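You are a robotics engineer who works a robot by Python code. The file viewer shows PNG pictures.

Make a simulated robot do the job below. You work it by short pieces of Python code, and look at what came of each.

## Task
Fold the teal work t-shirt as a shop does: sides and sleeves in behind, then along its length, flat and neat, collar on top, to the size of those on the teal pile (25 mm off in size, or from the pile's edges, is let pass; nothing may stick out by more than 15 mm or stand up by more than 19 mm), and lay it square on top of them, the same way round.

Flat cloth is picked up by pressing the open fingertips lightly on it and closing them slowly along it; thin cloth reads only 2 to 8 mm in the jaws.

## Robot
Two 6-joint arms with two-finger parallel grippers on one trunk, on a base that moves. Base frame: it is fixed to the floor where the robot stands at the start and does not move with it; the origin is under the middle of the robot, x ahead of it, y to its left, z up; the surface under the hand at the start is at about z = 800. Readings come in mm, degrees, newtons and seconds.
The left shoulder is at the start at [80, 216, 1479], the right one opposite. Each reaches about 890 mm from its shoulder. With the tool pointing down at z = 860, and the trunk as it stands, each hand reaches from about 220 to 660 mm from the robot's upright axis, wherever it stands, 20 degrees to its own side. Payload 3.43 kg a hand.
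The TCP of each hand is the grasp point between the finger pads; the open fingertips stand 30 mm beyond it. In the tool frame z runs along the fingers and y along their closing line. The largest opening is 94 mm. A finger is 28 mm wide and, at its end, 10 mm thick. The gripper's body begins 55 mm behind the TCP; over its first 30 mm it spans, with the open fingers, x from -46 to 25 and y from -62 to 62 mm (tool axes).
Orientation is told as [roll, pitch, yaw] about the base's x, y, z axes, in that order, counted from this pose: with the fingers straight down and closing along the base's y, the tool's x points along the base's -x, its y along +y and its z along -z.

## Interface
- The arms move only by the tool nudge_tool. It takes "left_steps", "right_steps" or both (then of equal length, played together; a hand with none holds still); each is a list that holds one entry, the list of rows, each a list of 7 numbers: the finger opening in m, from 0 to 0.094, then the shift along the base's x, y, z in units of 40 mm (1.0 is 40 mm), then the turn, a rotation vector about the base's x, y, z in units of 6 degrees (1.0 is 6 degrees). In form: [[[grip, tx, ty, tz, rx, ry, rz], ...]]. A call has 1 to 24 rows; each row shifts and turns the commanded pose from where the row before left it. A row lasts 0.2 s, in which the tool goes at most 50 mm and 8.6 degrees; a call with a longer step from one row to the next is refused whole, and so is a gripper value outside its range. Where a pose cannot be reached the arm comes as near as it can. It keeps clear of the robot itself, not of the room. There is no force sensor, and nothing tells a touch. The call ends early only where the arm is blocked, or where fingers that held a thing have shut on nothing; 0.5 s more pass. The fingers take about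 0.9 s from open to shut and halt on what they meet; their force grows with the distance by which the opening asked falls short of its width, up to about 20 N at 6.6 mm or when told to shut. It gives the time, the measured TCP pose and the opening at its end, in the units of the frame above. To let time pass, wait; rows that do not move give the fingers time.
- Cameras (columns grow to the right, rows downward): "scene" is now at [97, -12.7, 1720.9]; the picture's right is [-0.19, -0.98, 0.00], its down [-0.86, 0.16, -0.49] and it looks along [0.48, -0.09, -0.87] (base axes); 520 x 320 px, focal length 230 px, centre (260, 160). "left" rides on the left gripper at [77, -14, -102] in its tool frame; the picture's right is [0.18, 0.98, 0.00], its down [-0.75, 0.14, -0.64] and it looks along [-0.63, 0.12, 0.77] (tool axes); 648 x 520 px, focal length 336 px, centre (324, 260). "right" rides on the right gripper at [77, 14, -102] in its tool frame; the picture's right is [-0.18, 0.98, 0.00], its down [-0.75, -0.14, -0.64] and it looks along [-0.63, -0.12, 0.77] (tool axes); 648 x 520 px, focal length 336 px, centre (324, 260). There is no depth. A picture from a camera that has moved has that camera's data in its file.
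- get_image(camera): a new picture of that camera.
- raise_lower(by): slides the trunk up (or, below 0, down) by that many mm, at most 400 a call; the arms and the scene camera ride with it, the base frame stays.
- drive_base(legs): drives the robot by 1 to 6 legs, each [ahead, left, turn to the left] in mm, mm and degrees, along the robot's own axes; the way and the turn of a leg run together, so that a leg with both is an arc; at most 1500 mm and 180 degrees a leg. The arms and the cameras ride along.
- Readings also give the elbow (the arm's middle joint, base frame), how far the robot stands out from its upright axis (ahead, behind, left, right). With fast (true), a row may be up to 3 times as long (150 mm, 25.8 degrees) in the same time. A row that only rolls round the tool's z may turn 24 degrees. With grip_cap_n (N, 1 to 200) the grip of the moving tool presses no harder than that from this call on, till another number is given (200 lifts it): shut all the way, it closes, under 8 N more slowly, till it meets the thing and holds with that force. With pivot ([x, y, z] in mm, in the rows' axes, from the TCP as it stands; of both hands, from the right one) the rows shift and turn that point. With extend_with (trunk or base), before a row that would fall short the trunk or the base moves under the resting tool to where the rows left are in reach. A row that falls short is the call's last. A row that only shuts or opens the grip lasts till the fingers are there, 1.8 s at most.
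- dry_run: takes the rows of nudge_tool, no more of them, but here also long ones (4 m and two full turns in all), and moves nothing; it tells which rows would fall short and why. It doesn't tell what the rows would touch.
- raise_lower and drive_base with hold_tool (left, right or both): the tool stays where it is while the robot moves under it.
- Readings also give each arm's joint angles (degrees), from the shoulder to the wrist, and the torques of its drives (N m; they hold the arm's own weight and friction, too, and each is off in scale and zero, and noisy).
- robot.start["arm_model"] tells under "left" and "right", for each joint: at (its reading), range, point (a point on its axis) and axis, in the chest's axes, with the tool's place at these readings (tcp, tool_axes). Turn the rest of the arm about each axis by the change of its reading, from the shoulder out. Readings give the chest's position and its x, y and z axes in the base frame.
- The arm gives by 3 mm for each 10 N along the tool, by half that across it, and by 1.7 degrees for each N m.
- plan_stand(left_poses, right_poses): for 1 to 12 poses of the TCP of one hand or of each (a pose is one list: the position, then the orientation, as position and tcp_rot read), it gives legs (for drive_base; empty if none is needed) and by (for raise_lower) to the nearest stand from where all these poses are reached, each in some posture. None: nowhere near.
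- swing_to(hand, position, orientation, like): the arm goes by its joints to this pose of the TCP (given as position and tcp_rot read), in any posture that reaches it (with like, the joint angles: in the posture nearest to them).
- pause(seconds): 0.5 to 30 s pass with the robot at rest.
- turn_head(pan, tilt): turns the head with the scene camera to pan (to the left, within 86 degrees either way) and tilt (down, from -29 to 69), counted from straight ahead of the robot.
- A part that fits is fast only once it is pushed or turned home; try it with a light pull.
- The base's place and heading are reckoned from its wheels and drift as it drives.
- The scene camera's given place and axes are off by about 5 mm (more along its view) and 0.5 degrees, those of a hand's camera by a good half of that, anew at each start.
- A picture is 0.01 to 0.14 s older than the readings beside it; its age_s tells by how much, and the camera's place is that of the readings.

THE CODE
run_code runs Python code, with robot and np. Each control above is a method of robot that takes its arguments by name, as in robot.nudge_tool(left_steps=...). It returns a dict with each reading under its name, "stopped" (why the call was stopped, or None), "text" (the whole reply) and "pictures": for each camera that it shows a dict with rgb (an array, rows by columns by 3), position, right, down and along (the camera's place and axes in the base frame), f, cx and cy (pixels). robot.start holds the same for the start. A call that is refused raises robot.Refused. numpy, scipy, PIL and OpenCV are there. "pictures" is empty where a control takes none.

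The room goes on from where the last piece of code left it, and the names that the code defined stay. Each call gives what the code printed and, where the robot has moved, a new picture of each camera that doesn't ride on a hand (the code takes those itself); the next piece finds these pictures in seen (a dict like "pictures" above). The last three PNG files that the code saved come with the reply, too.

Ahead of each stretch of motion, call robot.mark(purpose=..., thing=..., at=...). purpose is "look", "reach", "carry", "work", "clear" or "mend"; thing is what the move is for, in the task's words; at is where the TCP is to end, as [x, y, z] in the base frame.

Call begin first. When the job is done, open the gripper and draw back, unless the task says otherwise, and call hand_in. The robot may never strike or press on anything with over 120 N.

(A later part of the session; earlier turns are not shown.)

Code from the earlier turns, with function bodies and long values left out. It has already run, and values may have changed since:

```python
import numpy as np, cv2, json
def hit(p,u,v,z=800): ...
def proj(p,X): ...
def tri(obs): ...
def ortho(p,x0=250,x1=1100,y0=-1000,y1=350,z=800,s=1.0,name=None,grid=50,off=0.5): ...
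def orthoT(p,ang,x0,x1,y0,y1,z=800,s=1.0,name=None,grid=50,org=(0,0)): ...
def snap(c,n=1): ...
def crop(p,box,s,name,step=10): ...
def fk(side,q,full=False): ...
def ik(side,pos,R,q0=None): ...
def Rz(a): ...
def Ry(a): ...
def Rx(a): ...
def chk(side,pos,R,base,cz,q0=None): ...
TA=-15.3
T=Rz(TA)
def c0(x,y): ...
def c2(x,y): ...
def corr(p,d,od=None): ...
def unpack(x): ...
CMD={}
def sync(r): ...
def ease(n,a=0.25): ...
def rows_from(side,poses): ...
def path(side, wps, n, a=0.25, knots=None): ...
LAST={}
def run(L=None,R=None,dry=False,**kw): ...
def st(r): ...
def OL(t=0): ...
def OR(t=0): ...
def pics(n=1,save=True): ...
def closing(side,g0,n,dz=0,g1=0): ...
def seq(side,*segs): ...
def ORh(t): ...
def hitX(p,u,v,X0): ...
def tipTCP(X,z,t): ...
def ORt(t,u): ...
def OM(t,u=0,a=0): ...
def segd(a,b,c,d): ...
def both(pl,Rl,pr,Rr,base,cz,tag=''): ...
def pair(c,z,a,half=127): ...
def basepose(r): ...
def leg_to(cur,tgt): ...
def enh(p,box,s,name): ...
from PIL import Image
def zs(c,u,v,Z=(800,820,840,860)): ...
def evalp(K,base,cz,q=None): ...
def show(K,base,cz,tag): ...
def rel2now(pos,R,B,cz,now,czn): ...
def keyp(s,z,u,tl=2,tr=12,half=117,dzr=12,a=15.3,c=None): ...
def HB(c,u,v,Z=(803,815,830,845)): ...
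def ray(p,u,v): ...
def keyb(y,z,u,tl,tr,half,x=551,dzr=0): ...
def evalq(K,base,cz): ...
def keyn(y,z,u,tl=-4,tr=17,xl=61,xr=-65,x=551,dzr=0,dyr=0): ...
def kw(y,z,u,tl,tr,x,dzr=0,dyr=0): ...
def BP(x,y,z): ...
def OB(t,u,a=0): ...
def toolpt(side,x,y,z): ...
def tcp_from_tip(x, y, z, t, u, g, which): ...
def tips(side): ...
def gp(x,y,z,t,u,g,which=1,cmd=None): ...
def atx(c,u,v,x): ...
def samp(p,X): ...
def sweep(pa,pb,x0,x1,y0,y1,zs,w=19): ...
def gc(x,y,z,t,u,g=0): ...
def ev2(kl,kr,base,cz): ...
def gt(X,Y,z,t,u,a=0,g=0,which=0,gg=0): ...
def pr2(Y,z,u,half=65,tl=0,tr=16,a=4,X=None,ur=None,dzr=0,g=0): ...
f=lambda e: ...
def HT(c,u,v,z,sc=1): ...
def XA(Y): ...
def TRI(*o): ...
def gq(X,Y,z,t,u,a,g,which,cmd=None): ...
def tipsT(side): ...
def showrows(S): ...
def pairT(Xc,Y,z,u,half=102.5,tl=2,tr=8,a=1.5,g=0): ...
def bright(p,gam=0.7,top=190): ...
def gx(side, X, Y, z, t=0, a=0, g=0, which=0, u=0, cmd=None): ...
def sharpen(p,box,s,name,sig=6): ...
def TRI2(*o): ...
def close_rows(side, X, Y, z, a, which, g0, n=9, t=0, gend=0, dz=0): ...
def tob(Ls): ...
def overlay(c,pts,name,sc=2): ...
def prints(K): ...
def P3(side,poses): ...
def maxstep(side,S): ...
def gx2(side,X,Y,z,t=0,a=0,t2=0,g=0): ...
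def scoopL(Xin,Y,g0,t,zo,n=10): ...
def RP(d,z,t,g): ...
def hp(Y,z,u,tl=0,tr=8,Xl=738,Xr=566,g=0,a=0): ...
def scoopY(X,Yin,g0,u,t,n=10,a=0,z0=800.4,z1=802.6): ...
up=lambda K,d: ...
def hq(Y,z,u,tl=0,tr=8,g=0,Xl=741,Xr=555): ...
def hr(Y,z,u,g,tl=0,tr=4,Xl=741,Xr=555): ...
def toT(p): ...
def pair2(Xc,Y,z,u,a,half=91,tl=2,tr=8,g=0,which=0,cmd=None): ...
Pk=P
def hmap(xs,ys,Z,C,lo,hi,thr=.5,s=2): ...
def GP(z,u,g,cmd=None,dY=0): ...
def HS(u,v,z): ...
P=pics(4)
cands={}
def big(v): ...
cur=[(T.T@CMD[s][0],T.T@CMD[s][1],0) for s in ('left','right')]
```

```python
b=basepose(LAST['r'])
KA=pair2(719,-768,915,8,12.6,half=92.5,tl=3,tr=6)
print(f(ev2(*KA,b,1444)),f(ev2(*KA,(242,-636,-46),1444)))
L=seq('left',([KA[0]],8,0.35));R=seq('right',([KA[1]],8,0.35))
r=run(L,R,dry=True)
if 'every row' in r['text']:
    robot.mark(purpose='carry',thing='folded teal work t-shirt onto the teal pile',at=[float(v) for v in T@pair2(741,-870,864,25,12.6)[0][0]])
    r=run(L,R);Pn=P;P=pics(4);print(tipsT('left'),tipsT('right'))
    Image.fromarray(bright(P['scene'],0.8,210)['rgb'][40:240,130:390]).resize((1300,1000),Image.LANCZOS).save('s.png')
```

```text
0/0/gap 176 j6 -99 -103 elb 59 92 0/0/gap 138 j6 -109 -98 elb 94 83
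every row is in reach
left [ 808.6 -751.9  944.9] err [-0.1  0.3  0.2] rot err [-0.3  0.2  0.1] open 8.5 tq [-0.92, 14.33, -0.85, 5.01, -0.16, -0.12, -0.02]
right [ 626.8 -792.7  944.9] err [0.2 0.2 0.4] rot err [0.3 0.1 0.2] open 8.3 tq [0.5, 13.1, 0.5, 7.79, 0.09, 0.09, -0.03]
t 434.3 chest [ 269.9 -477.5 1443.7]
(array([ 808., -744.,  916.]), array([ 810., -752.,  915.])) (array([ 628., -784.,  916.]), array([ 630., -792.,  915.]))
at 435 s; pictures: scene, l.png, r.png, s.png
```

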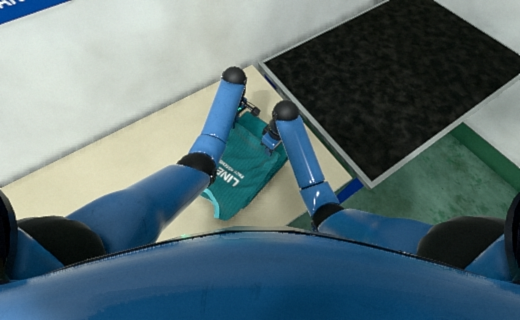

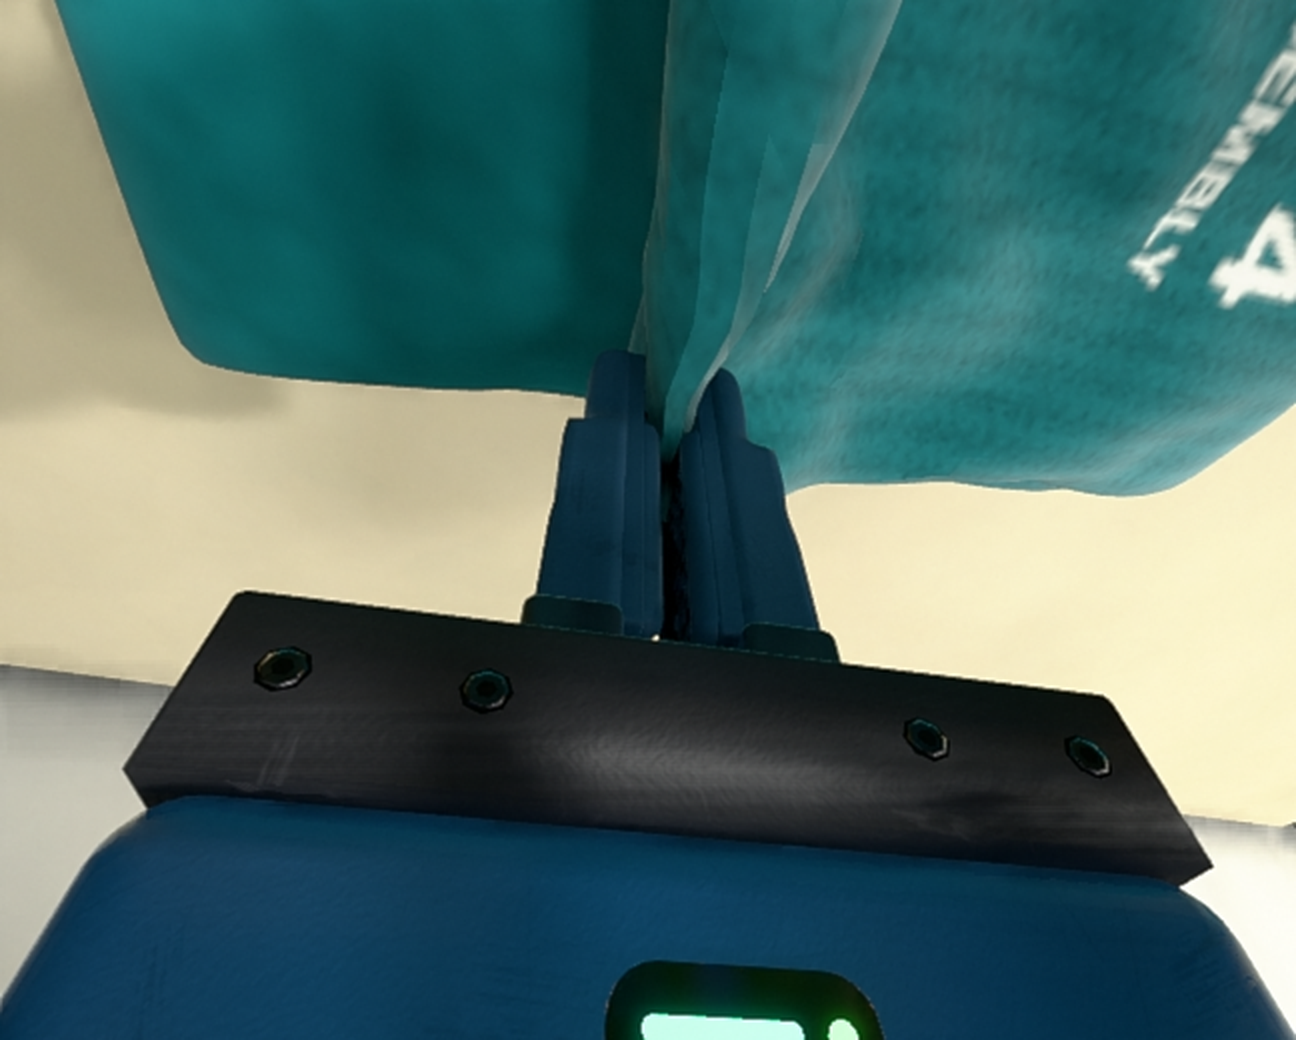

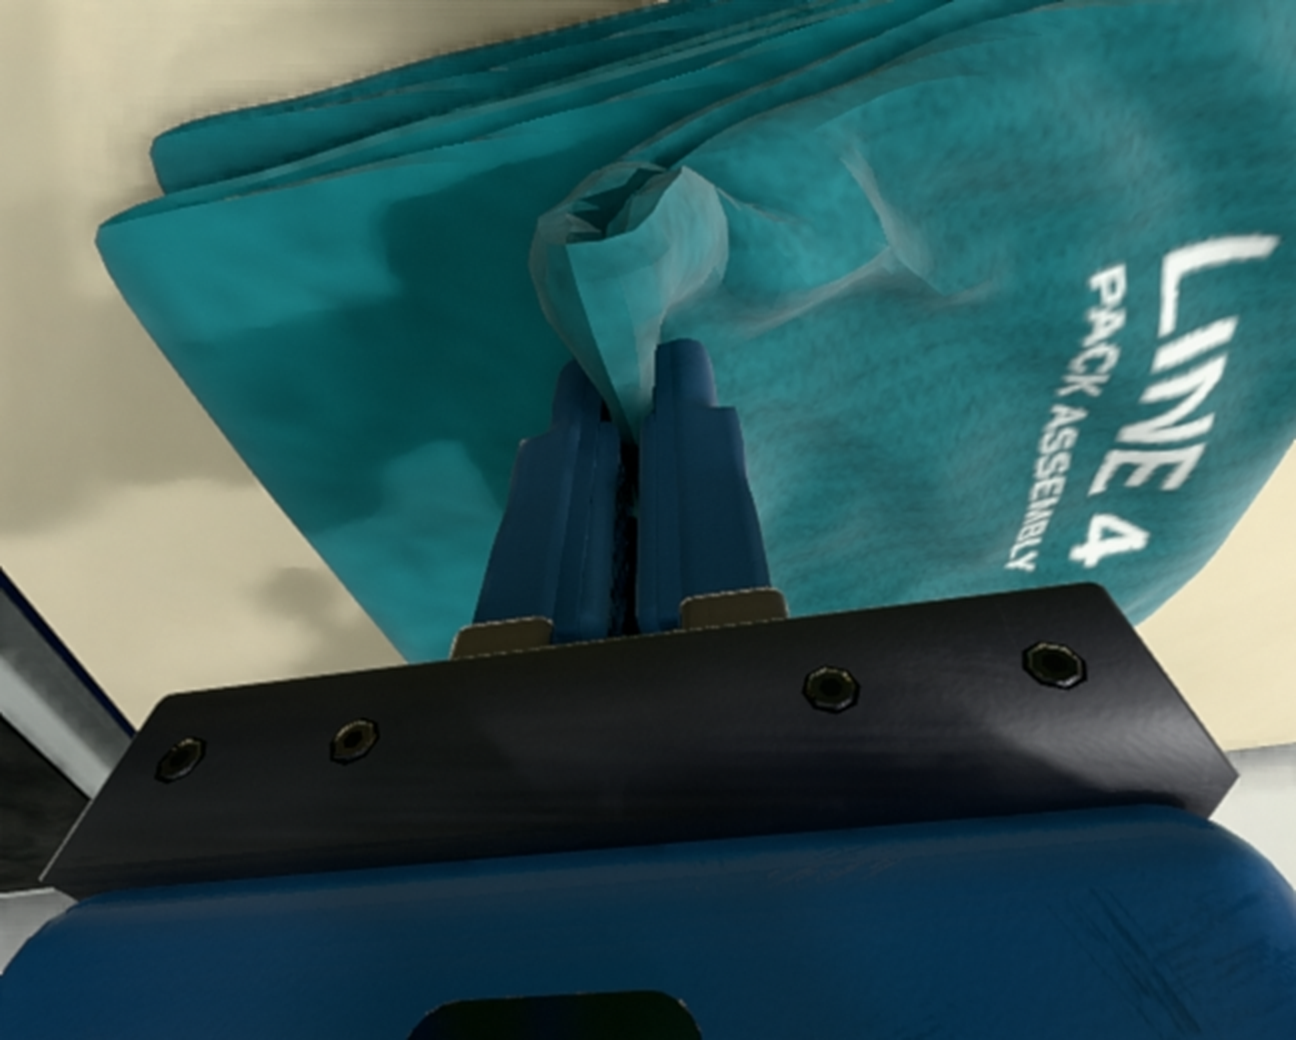

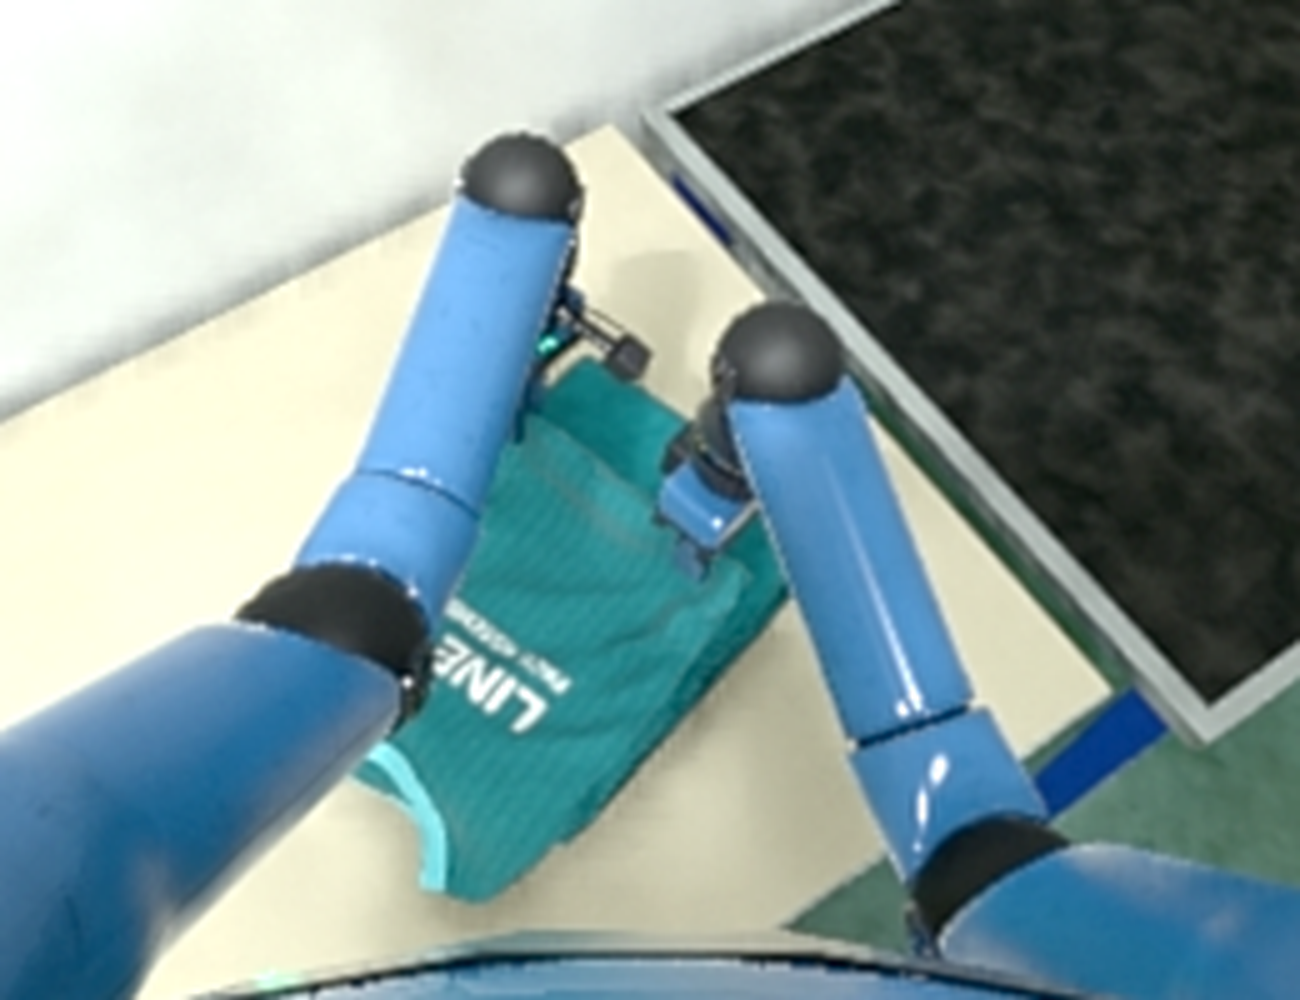

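```python
b=np.array([270,-477.5,-37.1]);m=(243,-505,-37.1);e_=(241,-632,-46)
print(f(ev2(*KA,m,1444)))
legs=[leg_to(b,m),leg_to(m,e_)];print(legs)
r=robot.drive_base(legs=legs,hold_tool='both');LAST['r']=r;sync(r);CMD['left'][2]=0;CMD['right'][2]=0;st(r);print(basepose(r))
Po=P;P=pics(4);print(tipsT('left'),tipsT('right'))
Image.fromarray(bright(P['scene'],0.8,210)['rgb'][40:240,110:370]).resize((1300,1000),Image.LANCZOS).save('s.png')
```

```text
0/0/gap 170 j6 -100 -102 elb 62 89
[[-4.946546415285903, -38.220173711816415, 0.0], [82.82220664700014, -96.46740562168523, -8.899999999999999]]
left [ 806.8 -751.8  944.2] err [0. 0. 0.] rot err [0. 0. 0.] open 8.5 tq [-1.38, 10.51, -0.85, 4.35, -0.34, -0.28, 0.0]
right [ 625.1 -792.   944.5] err [0. 0. 0.] rot err [0. 0. 0.] open 8.3 tq [0.73, 14.65, 0.39, 7.81, 0.23, 0.11, -0.04]
t 439.3 chest [ 239.6 -631.5 1443.7]
[ 241.9 -632.5  -45.8]
(array([ 807., -743.,  915.]), array([ 808., -751.,  914.])) (array([ 626., -783.,  916.]), array([ 628., -791.,  914.]))
at 439 s; pictures: scene, l.png, r.png, s.png
```

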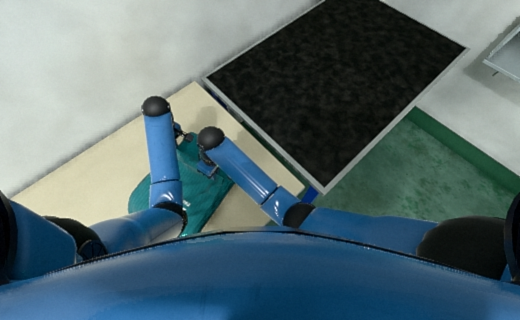

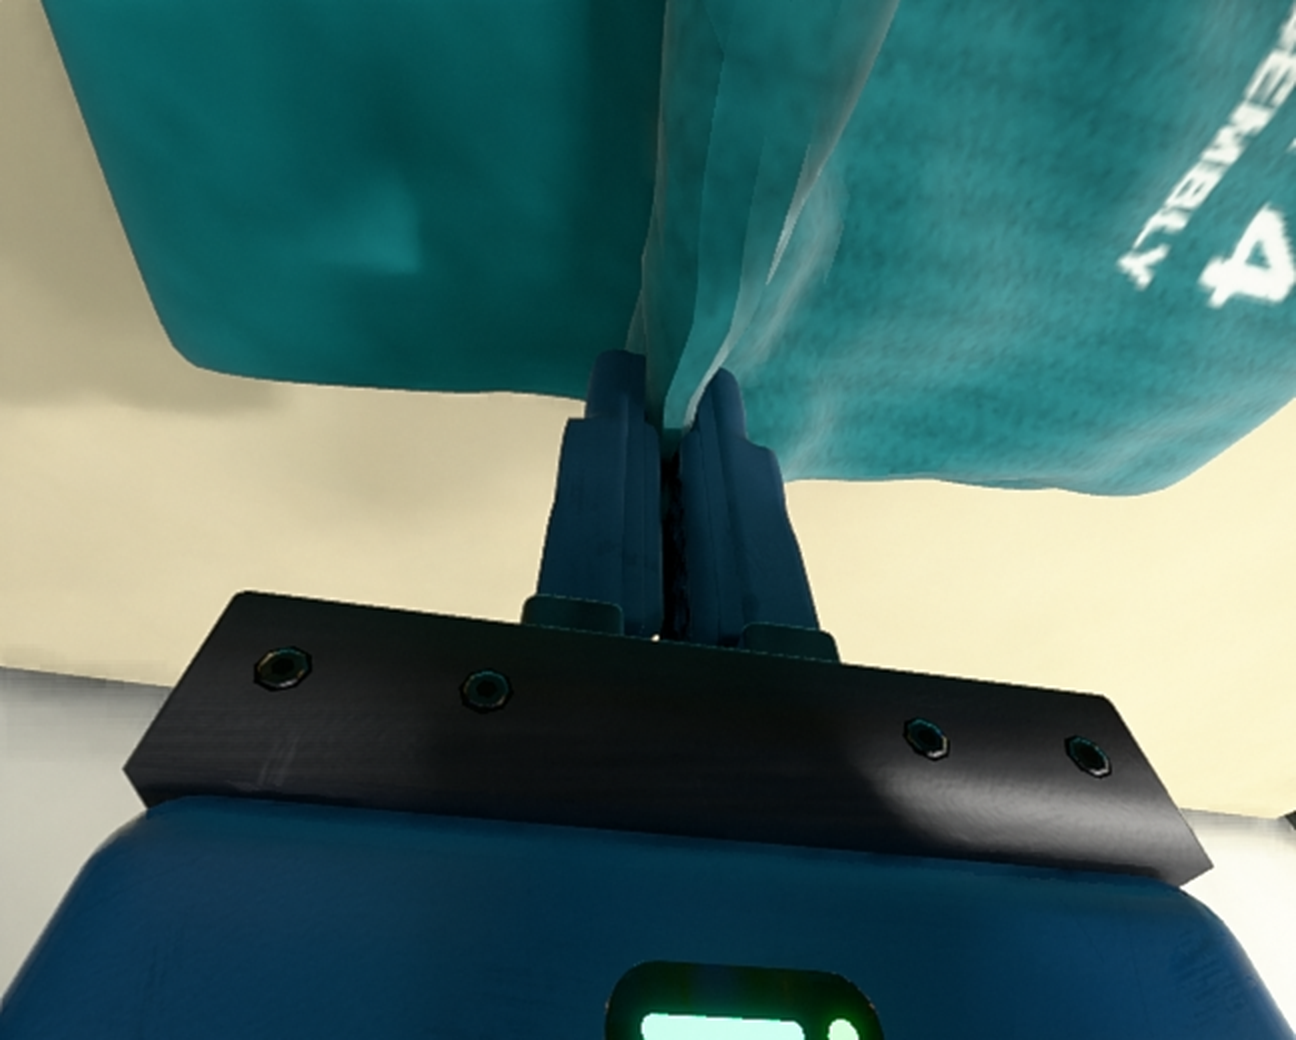

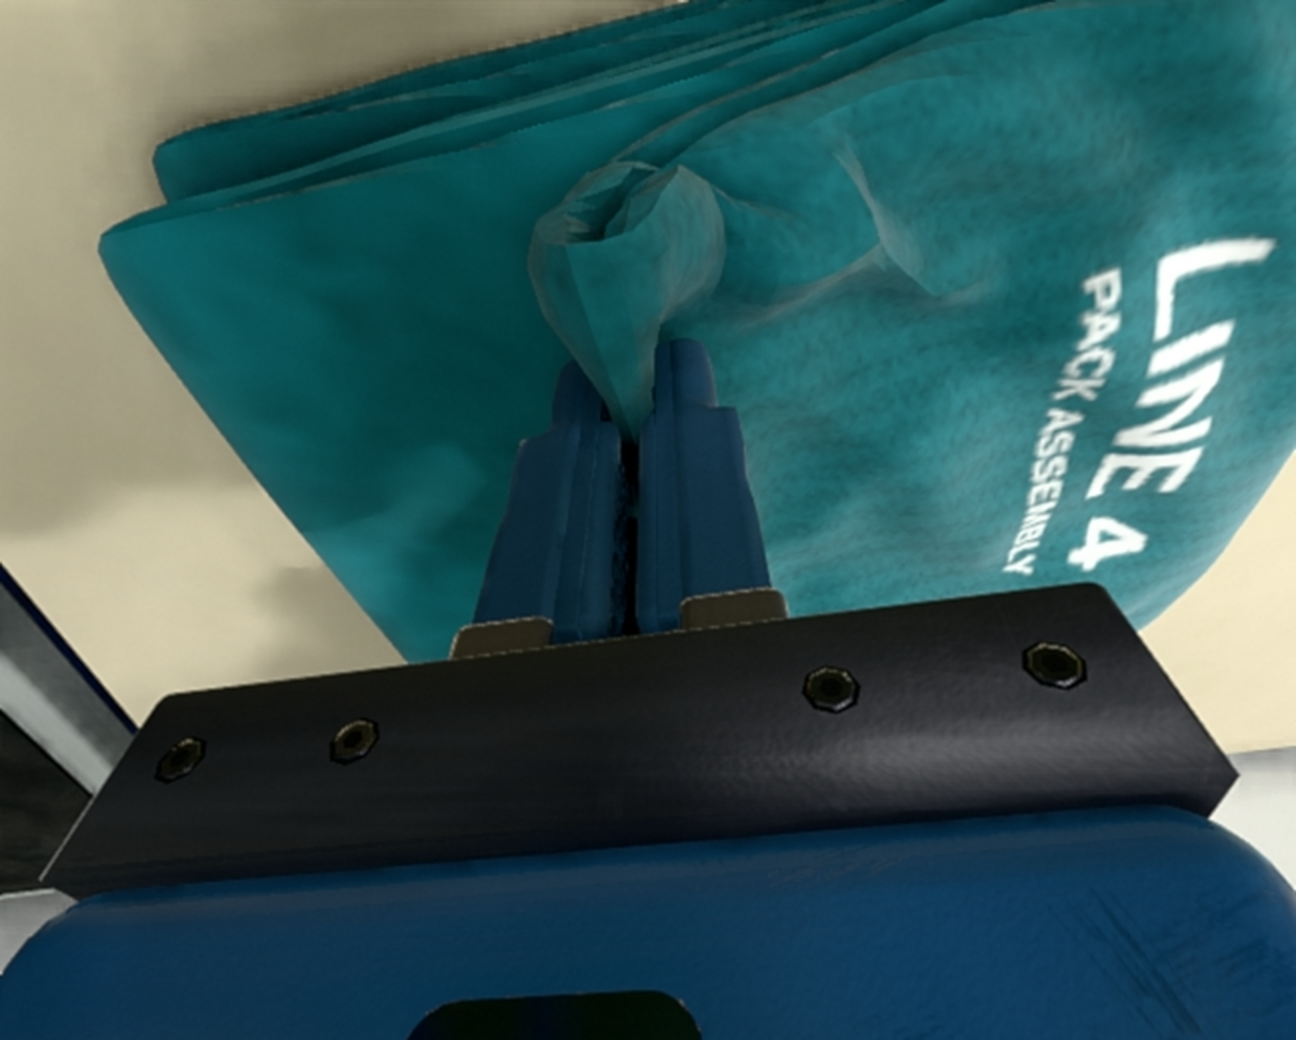

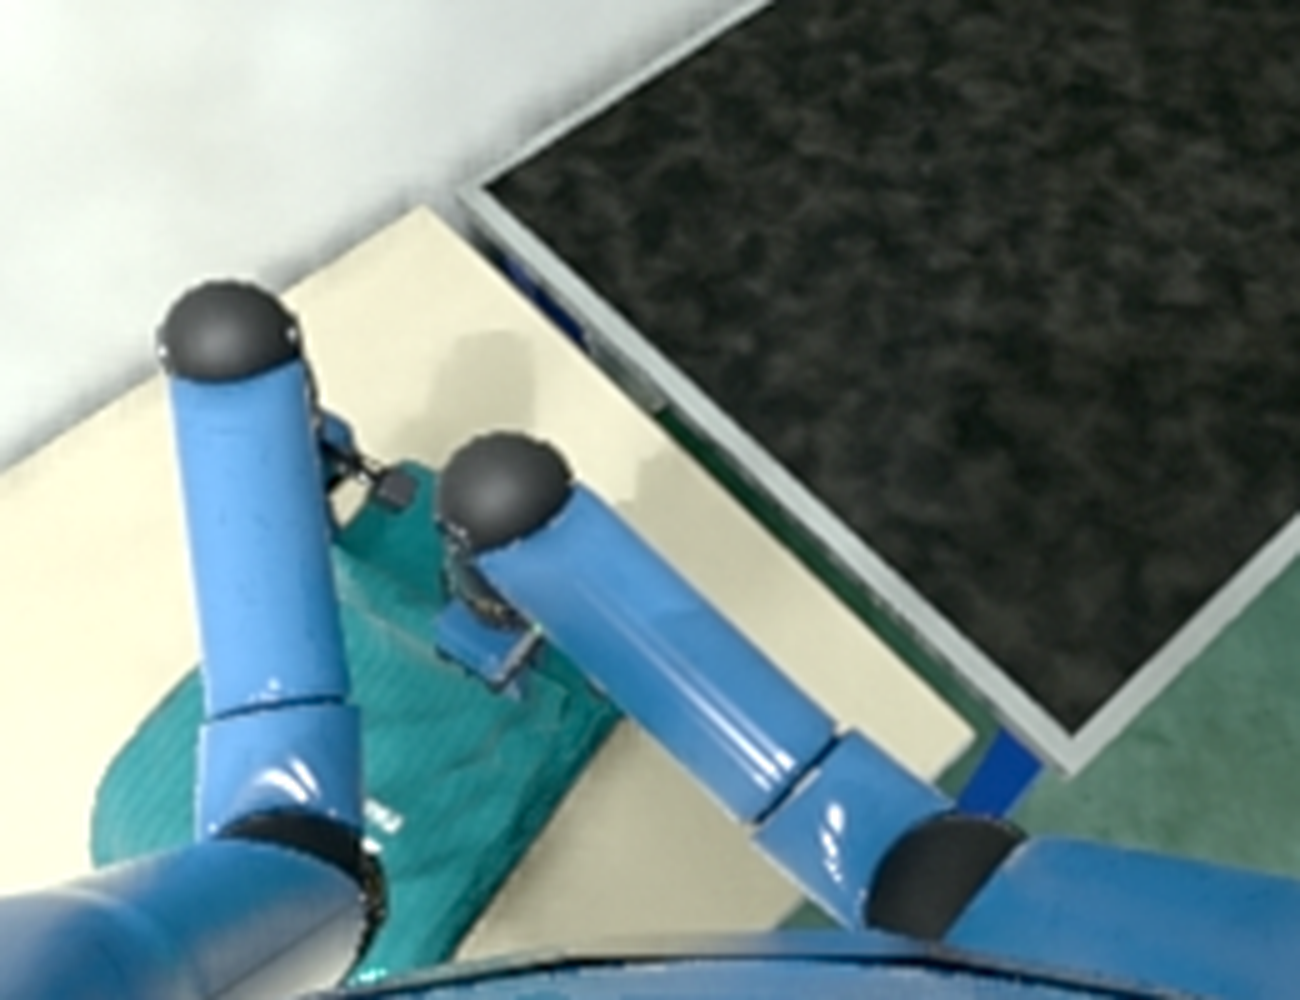

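```python
for z in (838,846):
    print(z,'L',[HT('left',u,v,z,2)[:2] for u,v in((44,3),(110,185),(170,340),(200,367),(400,391),(580,398))])
    print(z,'R',[HT('right',u,v,z,2)[:2] for u,v in((99,250),(250,460),(408,660),(115,228),(400,163),(780,30))])
print('lower shirt corner',[HT('right',153,155,z,2) for z in (812,820,828)])
print('far corner tri',TRI2((Po['left'],195/2,358/2),(Po['scene'],130+586/5,40+356/5)))
for nm,(u,v) in dict(tipnear=(428,888),shnear=(478,900)).items():
    print(nm,[(T.T@hit(Po['scene'],130+u/5,40+v/5,z)).round() for z in (820,840,860)])
print('L text',TRI2((Po['right'],1275/2,243/2),(Po['scene'],130+517/5,40+733/5)),'4',TRI2((Po['right'],1146/2,543/2),(Po['left'],1290/2,290/2)))
```

```text
838 L [array([ 798., -887.]), array([ 834., -878.]), array([ 877., -866.]), array([ 884., -859.]), array([ 874., -800.]), array([ 858., -743.])]
838 R [array([ 619., -924.]), array([ 692., -912.]), array([ 817., -887.]), array([ 614., -917.]), array([ 600., -842.]), array([ 571., -743.])]
846 L [array([ 795., -884.]), array([ 830., -875.]), array([ 871., -864.]), array([ 878., -856.]), array([ 869., -800.]), array([ 853., -745.])]
846 R [array([ 616., -919.]), array([ 686., -908.]), array([ 806., -884.]), array([ 611., -913.]), array([ 597., -841.]), array([ 570., -746.])]
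lower shirt corner [array([ 604., -912.,  812.]), array([ 601., -909.,  820.]), array([ 599., -905.,  828.])]
far corner tri (array([ 865., -853.,  862.]), np.float64(2.2))
tipnear [array([ 572., -493.,  820.]), array([ 566., -494.,  840.]), array([ 561., -494.,  860.])]
shnear [array([ 542., -517.,  820.]), array([ 537., -518.,  840.]), array([ 532., -518.,  860.])]
L text (array([ 612., -608.,  881.]), np.float64(2.5)) 4 (array([ 735., -575.,  882.]), np.float64(3.4))
at 439 s; pictures: none, as the robot has not moved
```

```python
PO=np.array([746.,-891,0]);PA=12.8
def p2t(c,l,z=0): return PO+Rz(PA)@np.array([c,l,z])
def t2p(p): return (Rz(-PA)@(np.array(p,float)-PO)).round()
def PP(l,z,u,c=0,half=92.5,tl=4,tr=6,g=0,which=0,cmd=None):
    q=p2t(c,l);return pair2(q[0],q[1],z,u,PA,half,tl,tr,g,which,cmd)
b=basepose(LAST['r'])
W=[PP(70,884,17),PP(25,869,24)]
print([f(ev2(*w,b,1444)) for w in W])
L=seq('left',([w[0] for w in W],13,0.3));R=seq('right',([w[1] for w in W],13,0.3))
r=run(L,R,dry=True)
if 'every row' in r['text']:
    r=run(L,R);Pp=P;P=pics(4);print([t2p(x) for x in tipsT('left')+tipsT('right')])
    Image.fromarray(bright(P['scene'],0.8,210)['rgb'][40:240,110:370]).resize((1300,1000),Image.LANCZOS).save('s.png')
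```

```text
['0/0/gap 155 j6 -104 -93 elb 70 70', '0/0/gap 168 j6 -97 -91 elb 40 55']
every row is in reach
left [ 830.  -856.9  898.8] err [-1.3  1.5  2.5] rot err [ 0.  -0.2 -0.2] open 9.2 tq [-3.06, 14.66, -1.34, 3.71, 0.36, 1.03, 0.1]
right [ 649.8 -897.8  899.1] err [-0.   1.8  2.8] rot err [ 0.5 -0.1  0.1] open 9.8 tq [2.77, 15.32, 0.52, 6.42, -0.83, 0.46, -0.04]
t 442.2 chest [ 238.2 -629.4 1443.7]
[array([ 92.,  31., 873.]), array([ 91.,  22., 870.]), array([-92.,  31., 874.]), array([-92.,  23., 870.])]
at 442 s; pictures: scene, l.png, r.png, s.png
```

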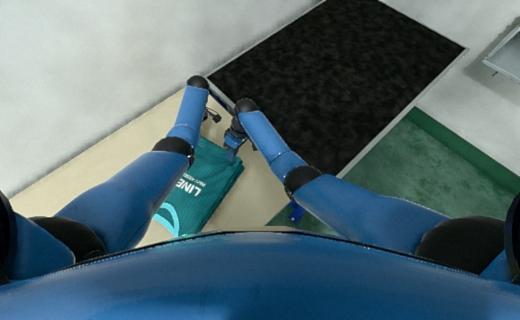

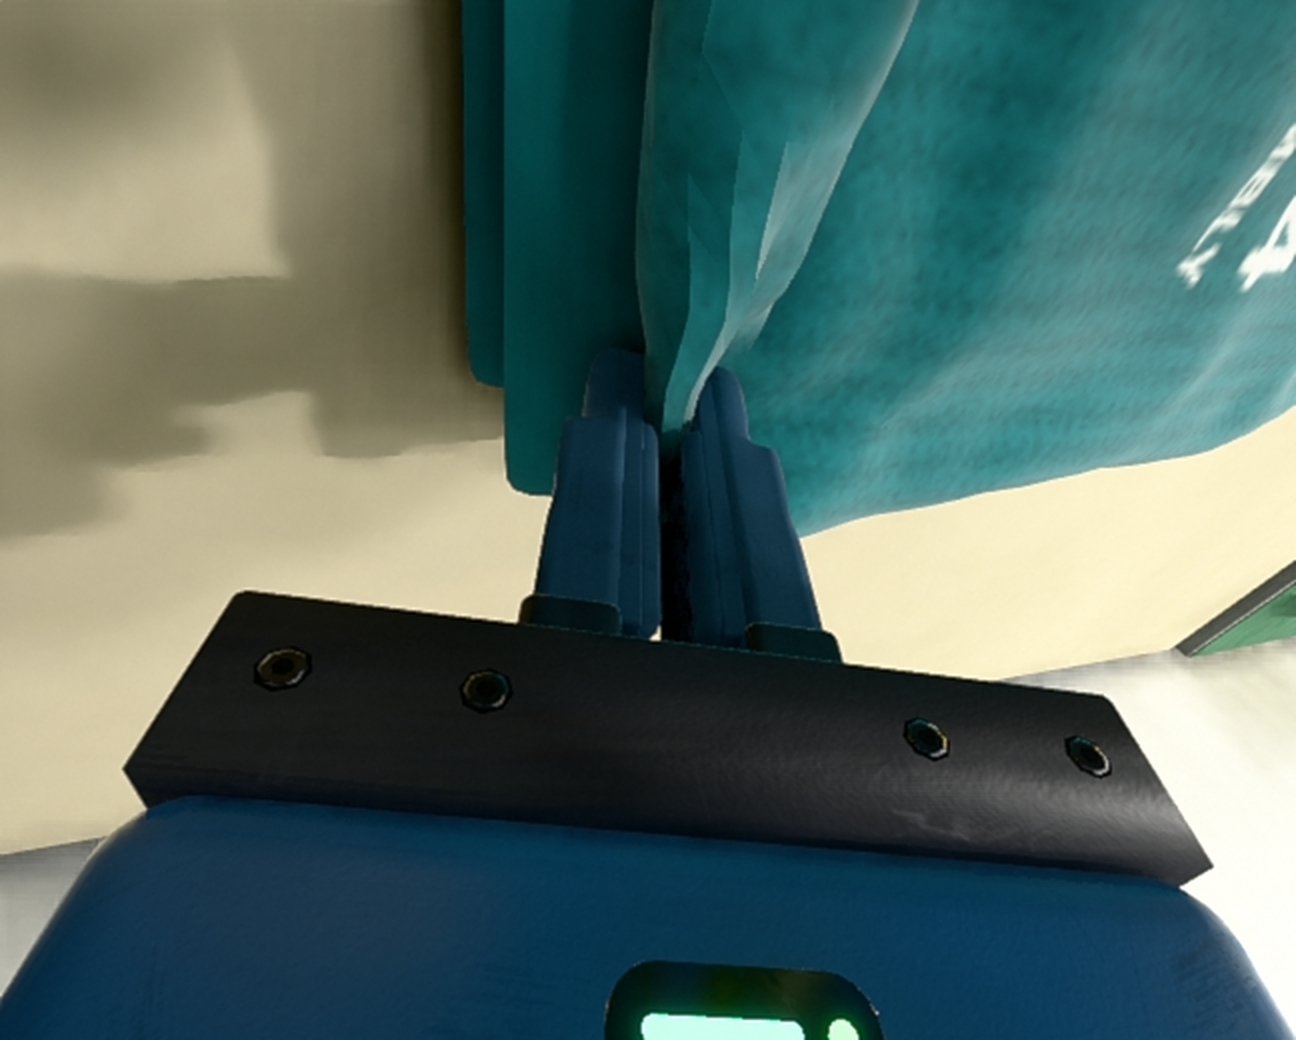

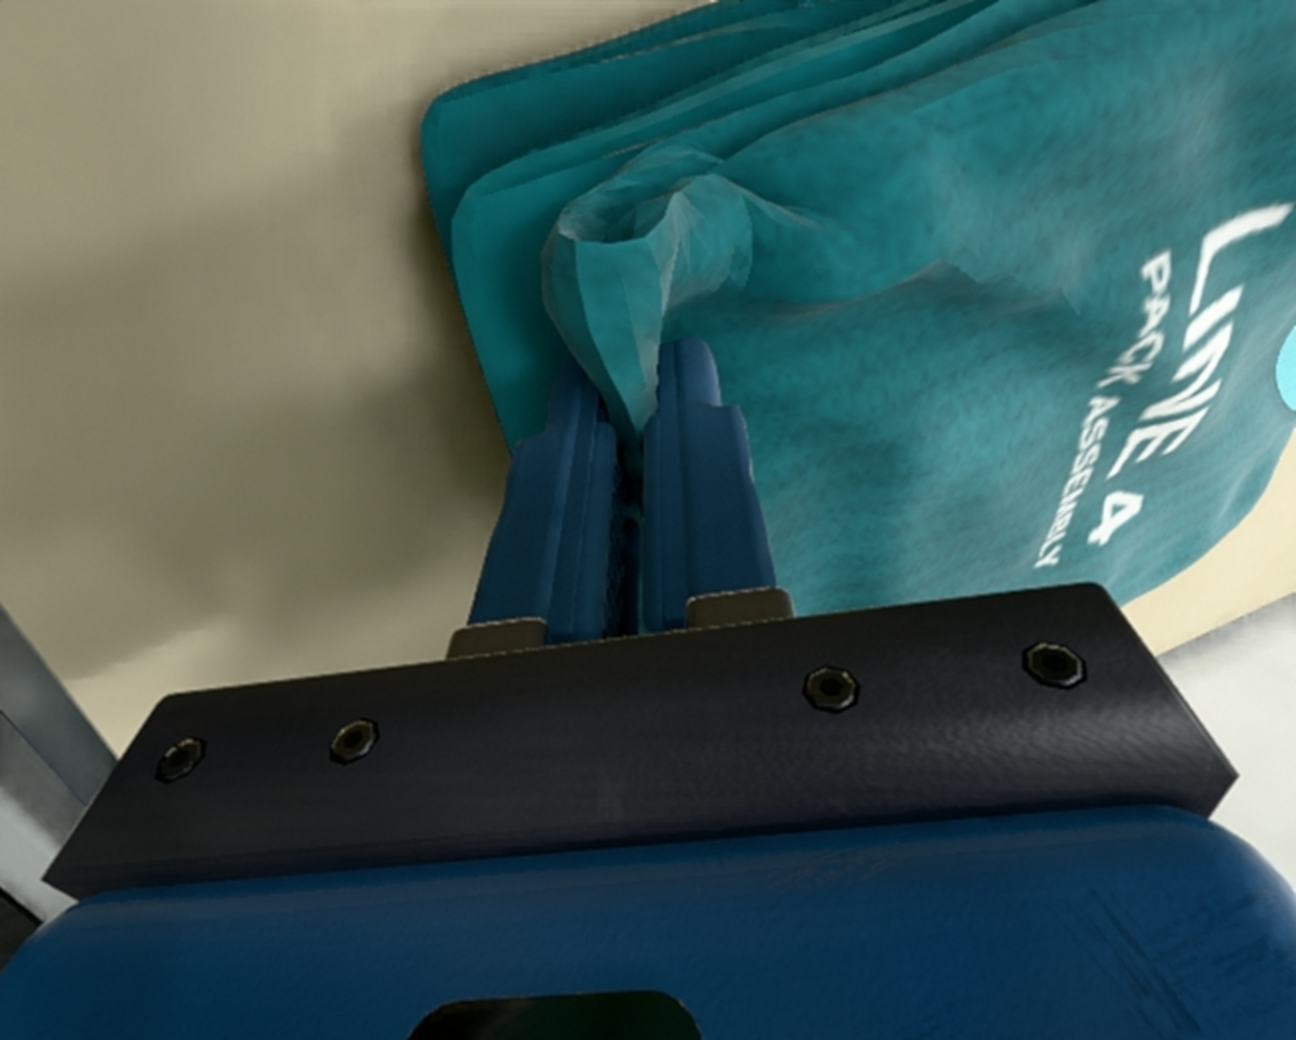

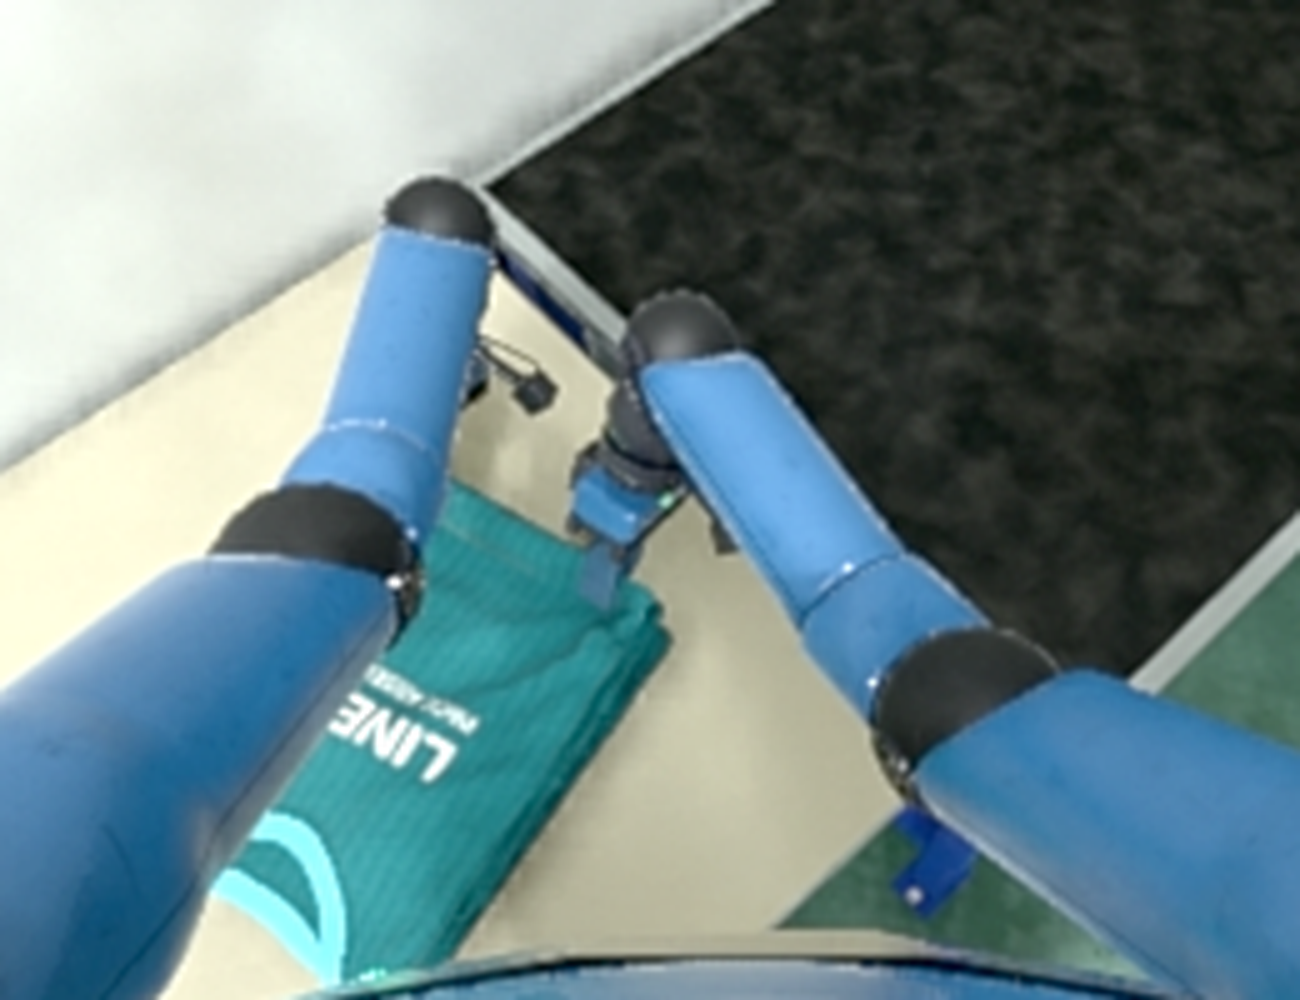

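```python
def TP(*a):
    p,e=TRI2(*a);return t2p(p),e
print('far top corner',TP((Pp['left'],185/2,357/2),(P['left'],512/2,488/2)))
print('near top corner',TP((Pp['right'],103/2,238/2),(P['right'],462/2,197/2)))
print('near 2nd corner',TP((Pp['right'],156/2,148/2),(P['right'],430/2,105/2)))
print('L top',TP((P['right'],1285/2,207/2),(P['scene'],110+432/5,40+781/5)),'4',TP((P['right'],1140/2,503/2),(P['left'],1292/2,262/2)))
def orthoP(p,z,name,s=2,box=(-200,200,-70,420)):
    o=T@PO
    return orthoT(p,TA+PA,*box,z=z,s=s,name=name,grid=50,org=(o[0],o[1]))
orthoP(bright(P['scene'],0.8,210),880,'a.png');orthoP(bright(Pk['scene'],0.8,210),858,'b.png')
```

```text
far top corner (array([132.,   3., 849.]), np.float64(0.5))
near top corner (array([-137.,    7.,  850.]), np.float64(1.8))
near 2nd corner (array([-145.,   12.,  811.]), np.float64(0.7))
L top (array([-74., 219., 883.]), np.float64(2.5)) 4 (array([ 56., 227., 879.]), np.float64(0.1))
at 442 s; pictures: a.png, b.png
```

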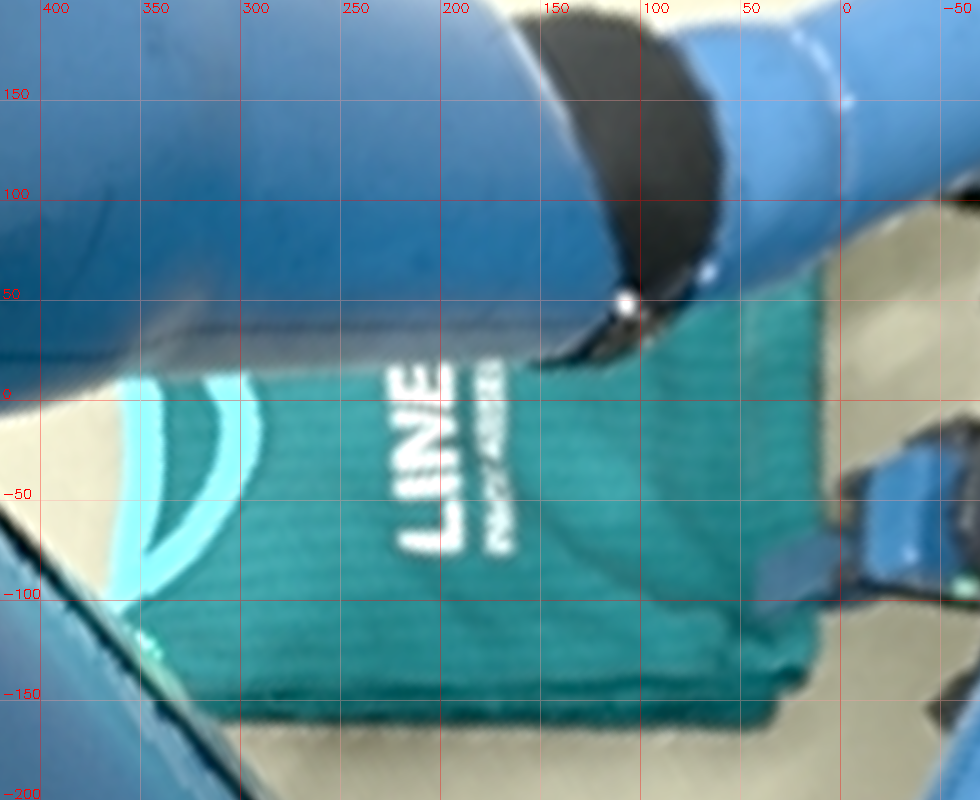

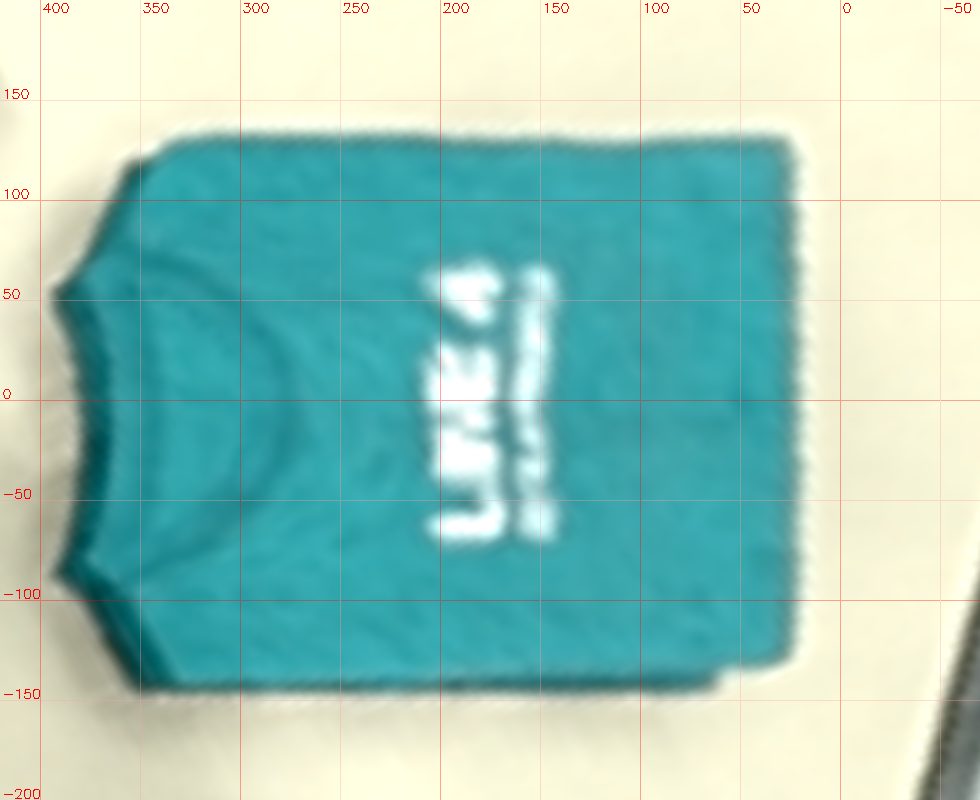

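```python
print('front collar low',TP((P['right'],1277/2,368/2),(P['scene'],110+306/5,40+822/5)))
for nm,c,(u,v) in (('P','right',(1143,259)),):
    print(nm,TP((P['right'],1152/2,257/2),(P['scene'],110+474/5,40+724/5)))
print('cam',t2p(T.T@np.array(P['scene']['position'])),'chest',t2p(T.T@np.array(LAST['r']['chest position'])),'elbow',t2p(T.T@np.array(LAST['r']['left_elbow'])))
Image.fromarray(P['scene']['rgb'][170:250,130:230]).resize((1200,960),Image.BICUBIC).save('a.png')
```

```text
front collar low (array([ -0., 283., 874.]), np.float64(17.2))
P (array([-75., 169., 882.]), np.float64(1.1))
cam [-392.  291. 1688.] chest [-437.  368. 1444.] elbow [ -81.  192. 1182.]
at 442 s; pictures: a.png
```

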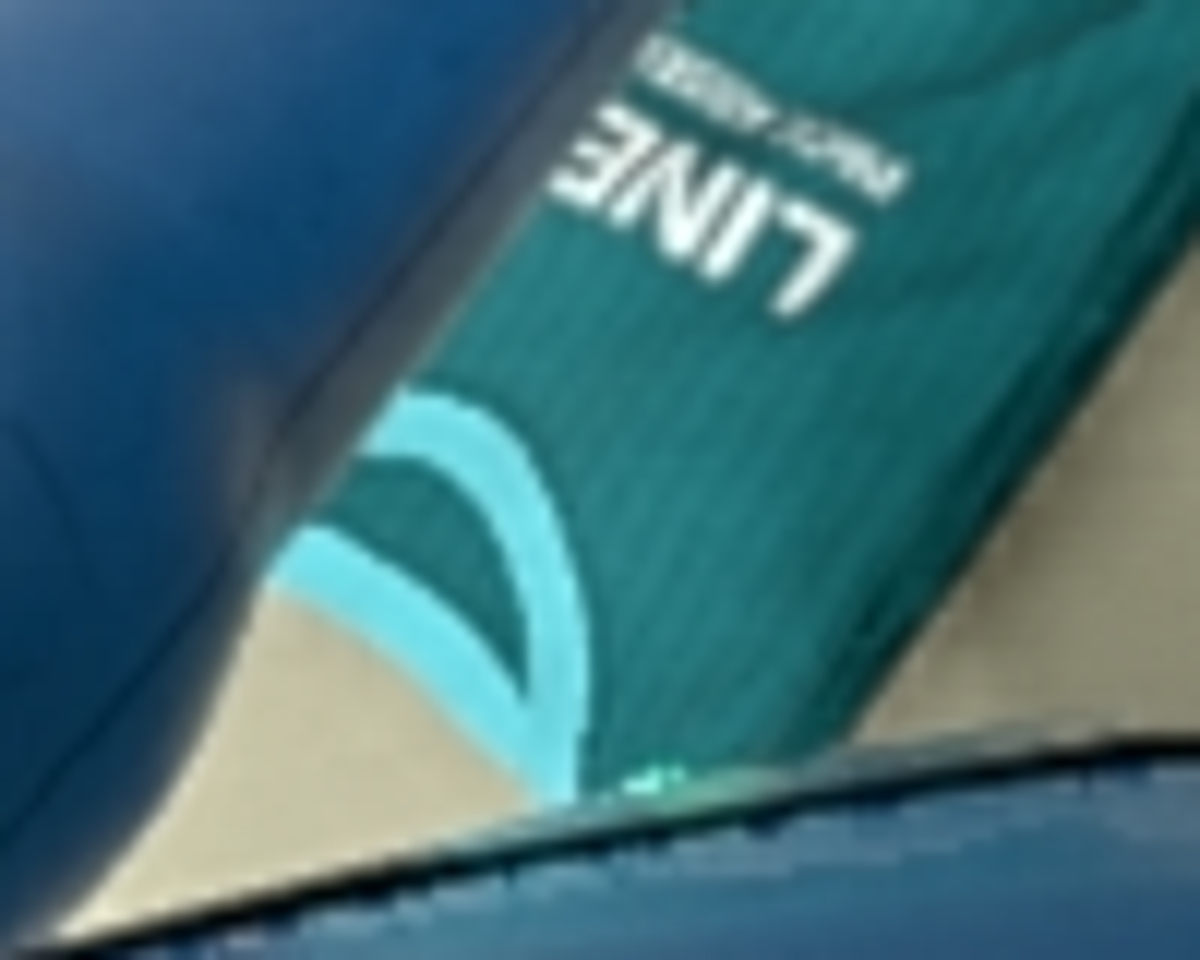

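```python
c0_=-1.5
W1=[PP(19,874,24,c0_)]
def PQ(l,z,u,g,c=c0_): return PP(l,z,u,c,g=g,which=1)
W2=[PQ(23,876,21,16),PQ(22,876,15,34),PQ(21,877,11,52)]
L=seq('left',([w[0] for w in W1],4,0.3),([w[0] for w in W2],8,0,[.25,.62,1]));R=seq('right',([w[1] for w in W1],4,0.3),([w[1] for w in W2],8,0,[.25,.62,1]))
L+=[L[-1]];R+=[R[-1]]
for p,Rm,g in L: print(t2p(T.T@(p+Rm@np.array([0,max(g,9)/2,30]))),t2p(T.T@(p+Rm@np.array([0,-max(g,9)/2-10,30]))),round(g))
r=run(L,R,dry=True)
if 'every row' in r['text']:
    r=run(L,R);Pq=P;P=pics(4);print([t2p(x) for x in tipsT('left')+tipsT('right')])
    orthoP(bright(P['scene'],0.8,210),880,'a.png')
```

```text
[ 92.  28. 872.] [ 92.  11. 864.] 0
[ 92.  26. 873.] [ 92.   9. 866.] 0
[ 91.  24. 875.] [ 91.   7. 867.] 0
[ 91.  23. 876.] [ 91.   6. 868.] 0
[ 91.  22. 875.] [ 91.   4. 868.] 8
[ 91.  23. 876.] [ 91.  -1. 867.] 16
[ 91.  23. 876.] [ 91.  -7. 866.] 22
[ 91.  23. 876.] [ 91. -14. 865.] 28
[ 91.  22. 876.] [ 91. -21. 865.] 34
[ 91.  22. 876.] [ 91. -27. 864.] 40
[ 91.  21. 877.] [ 91. -33. 865.] 46
[ 91.  21. 877.] [ 91. -40. 865.] 52
[ 91.  21. 877.] [ 91. -40. 865.] 52
every row is in reach
left [ 835.1 -881.   901.3] err [ 0.1  0.3 -0.1] rot err [-0.   0.2 -0.2] open 52.0 tq [-1.22, 14.66, -0.76, 4.04, -0.3, -0.21, -0.03]
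right [ 653.9 -922.4  901.4] err [0.3 0.1 0.1] rot err [ 0.2 -0.1 -0. ] open 51.7 tq [0.84, 17.41, 0.39, 7.38, 0.3, 0.03, 0.0]
t 445.0 chest [ 239.7 -630.9 1443.7]
[array([ 91.,  21., 877.]), array([ 91., -30., 867.]), array([-94.,  21., 877.]), array([-94., -30., 867.])]
at 445 s; pictures: scene, l.png, r.png, a.png
```

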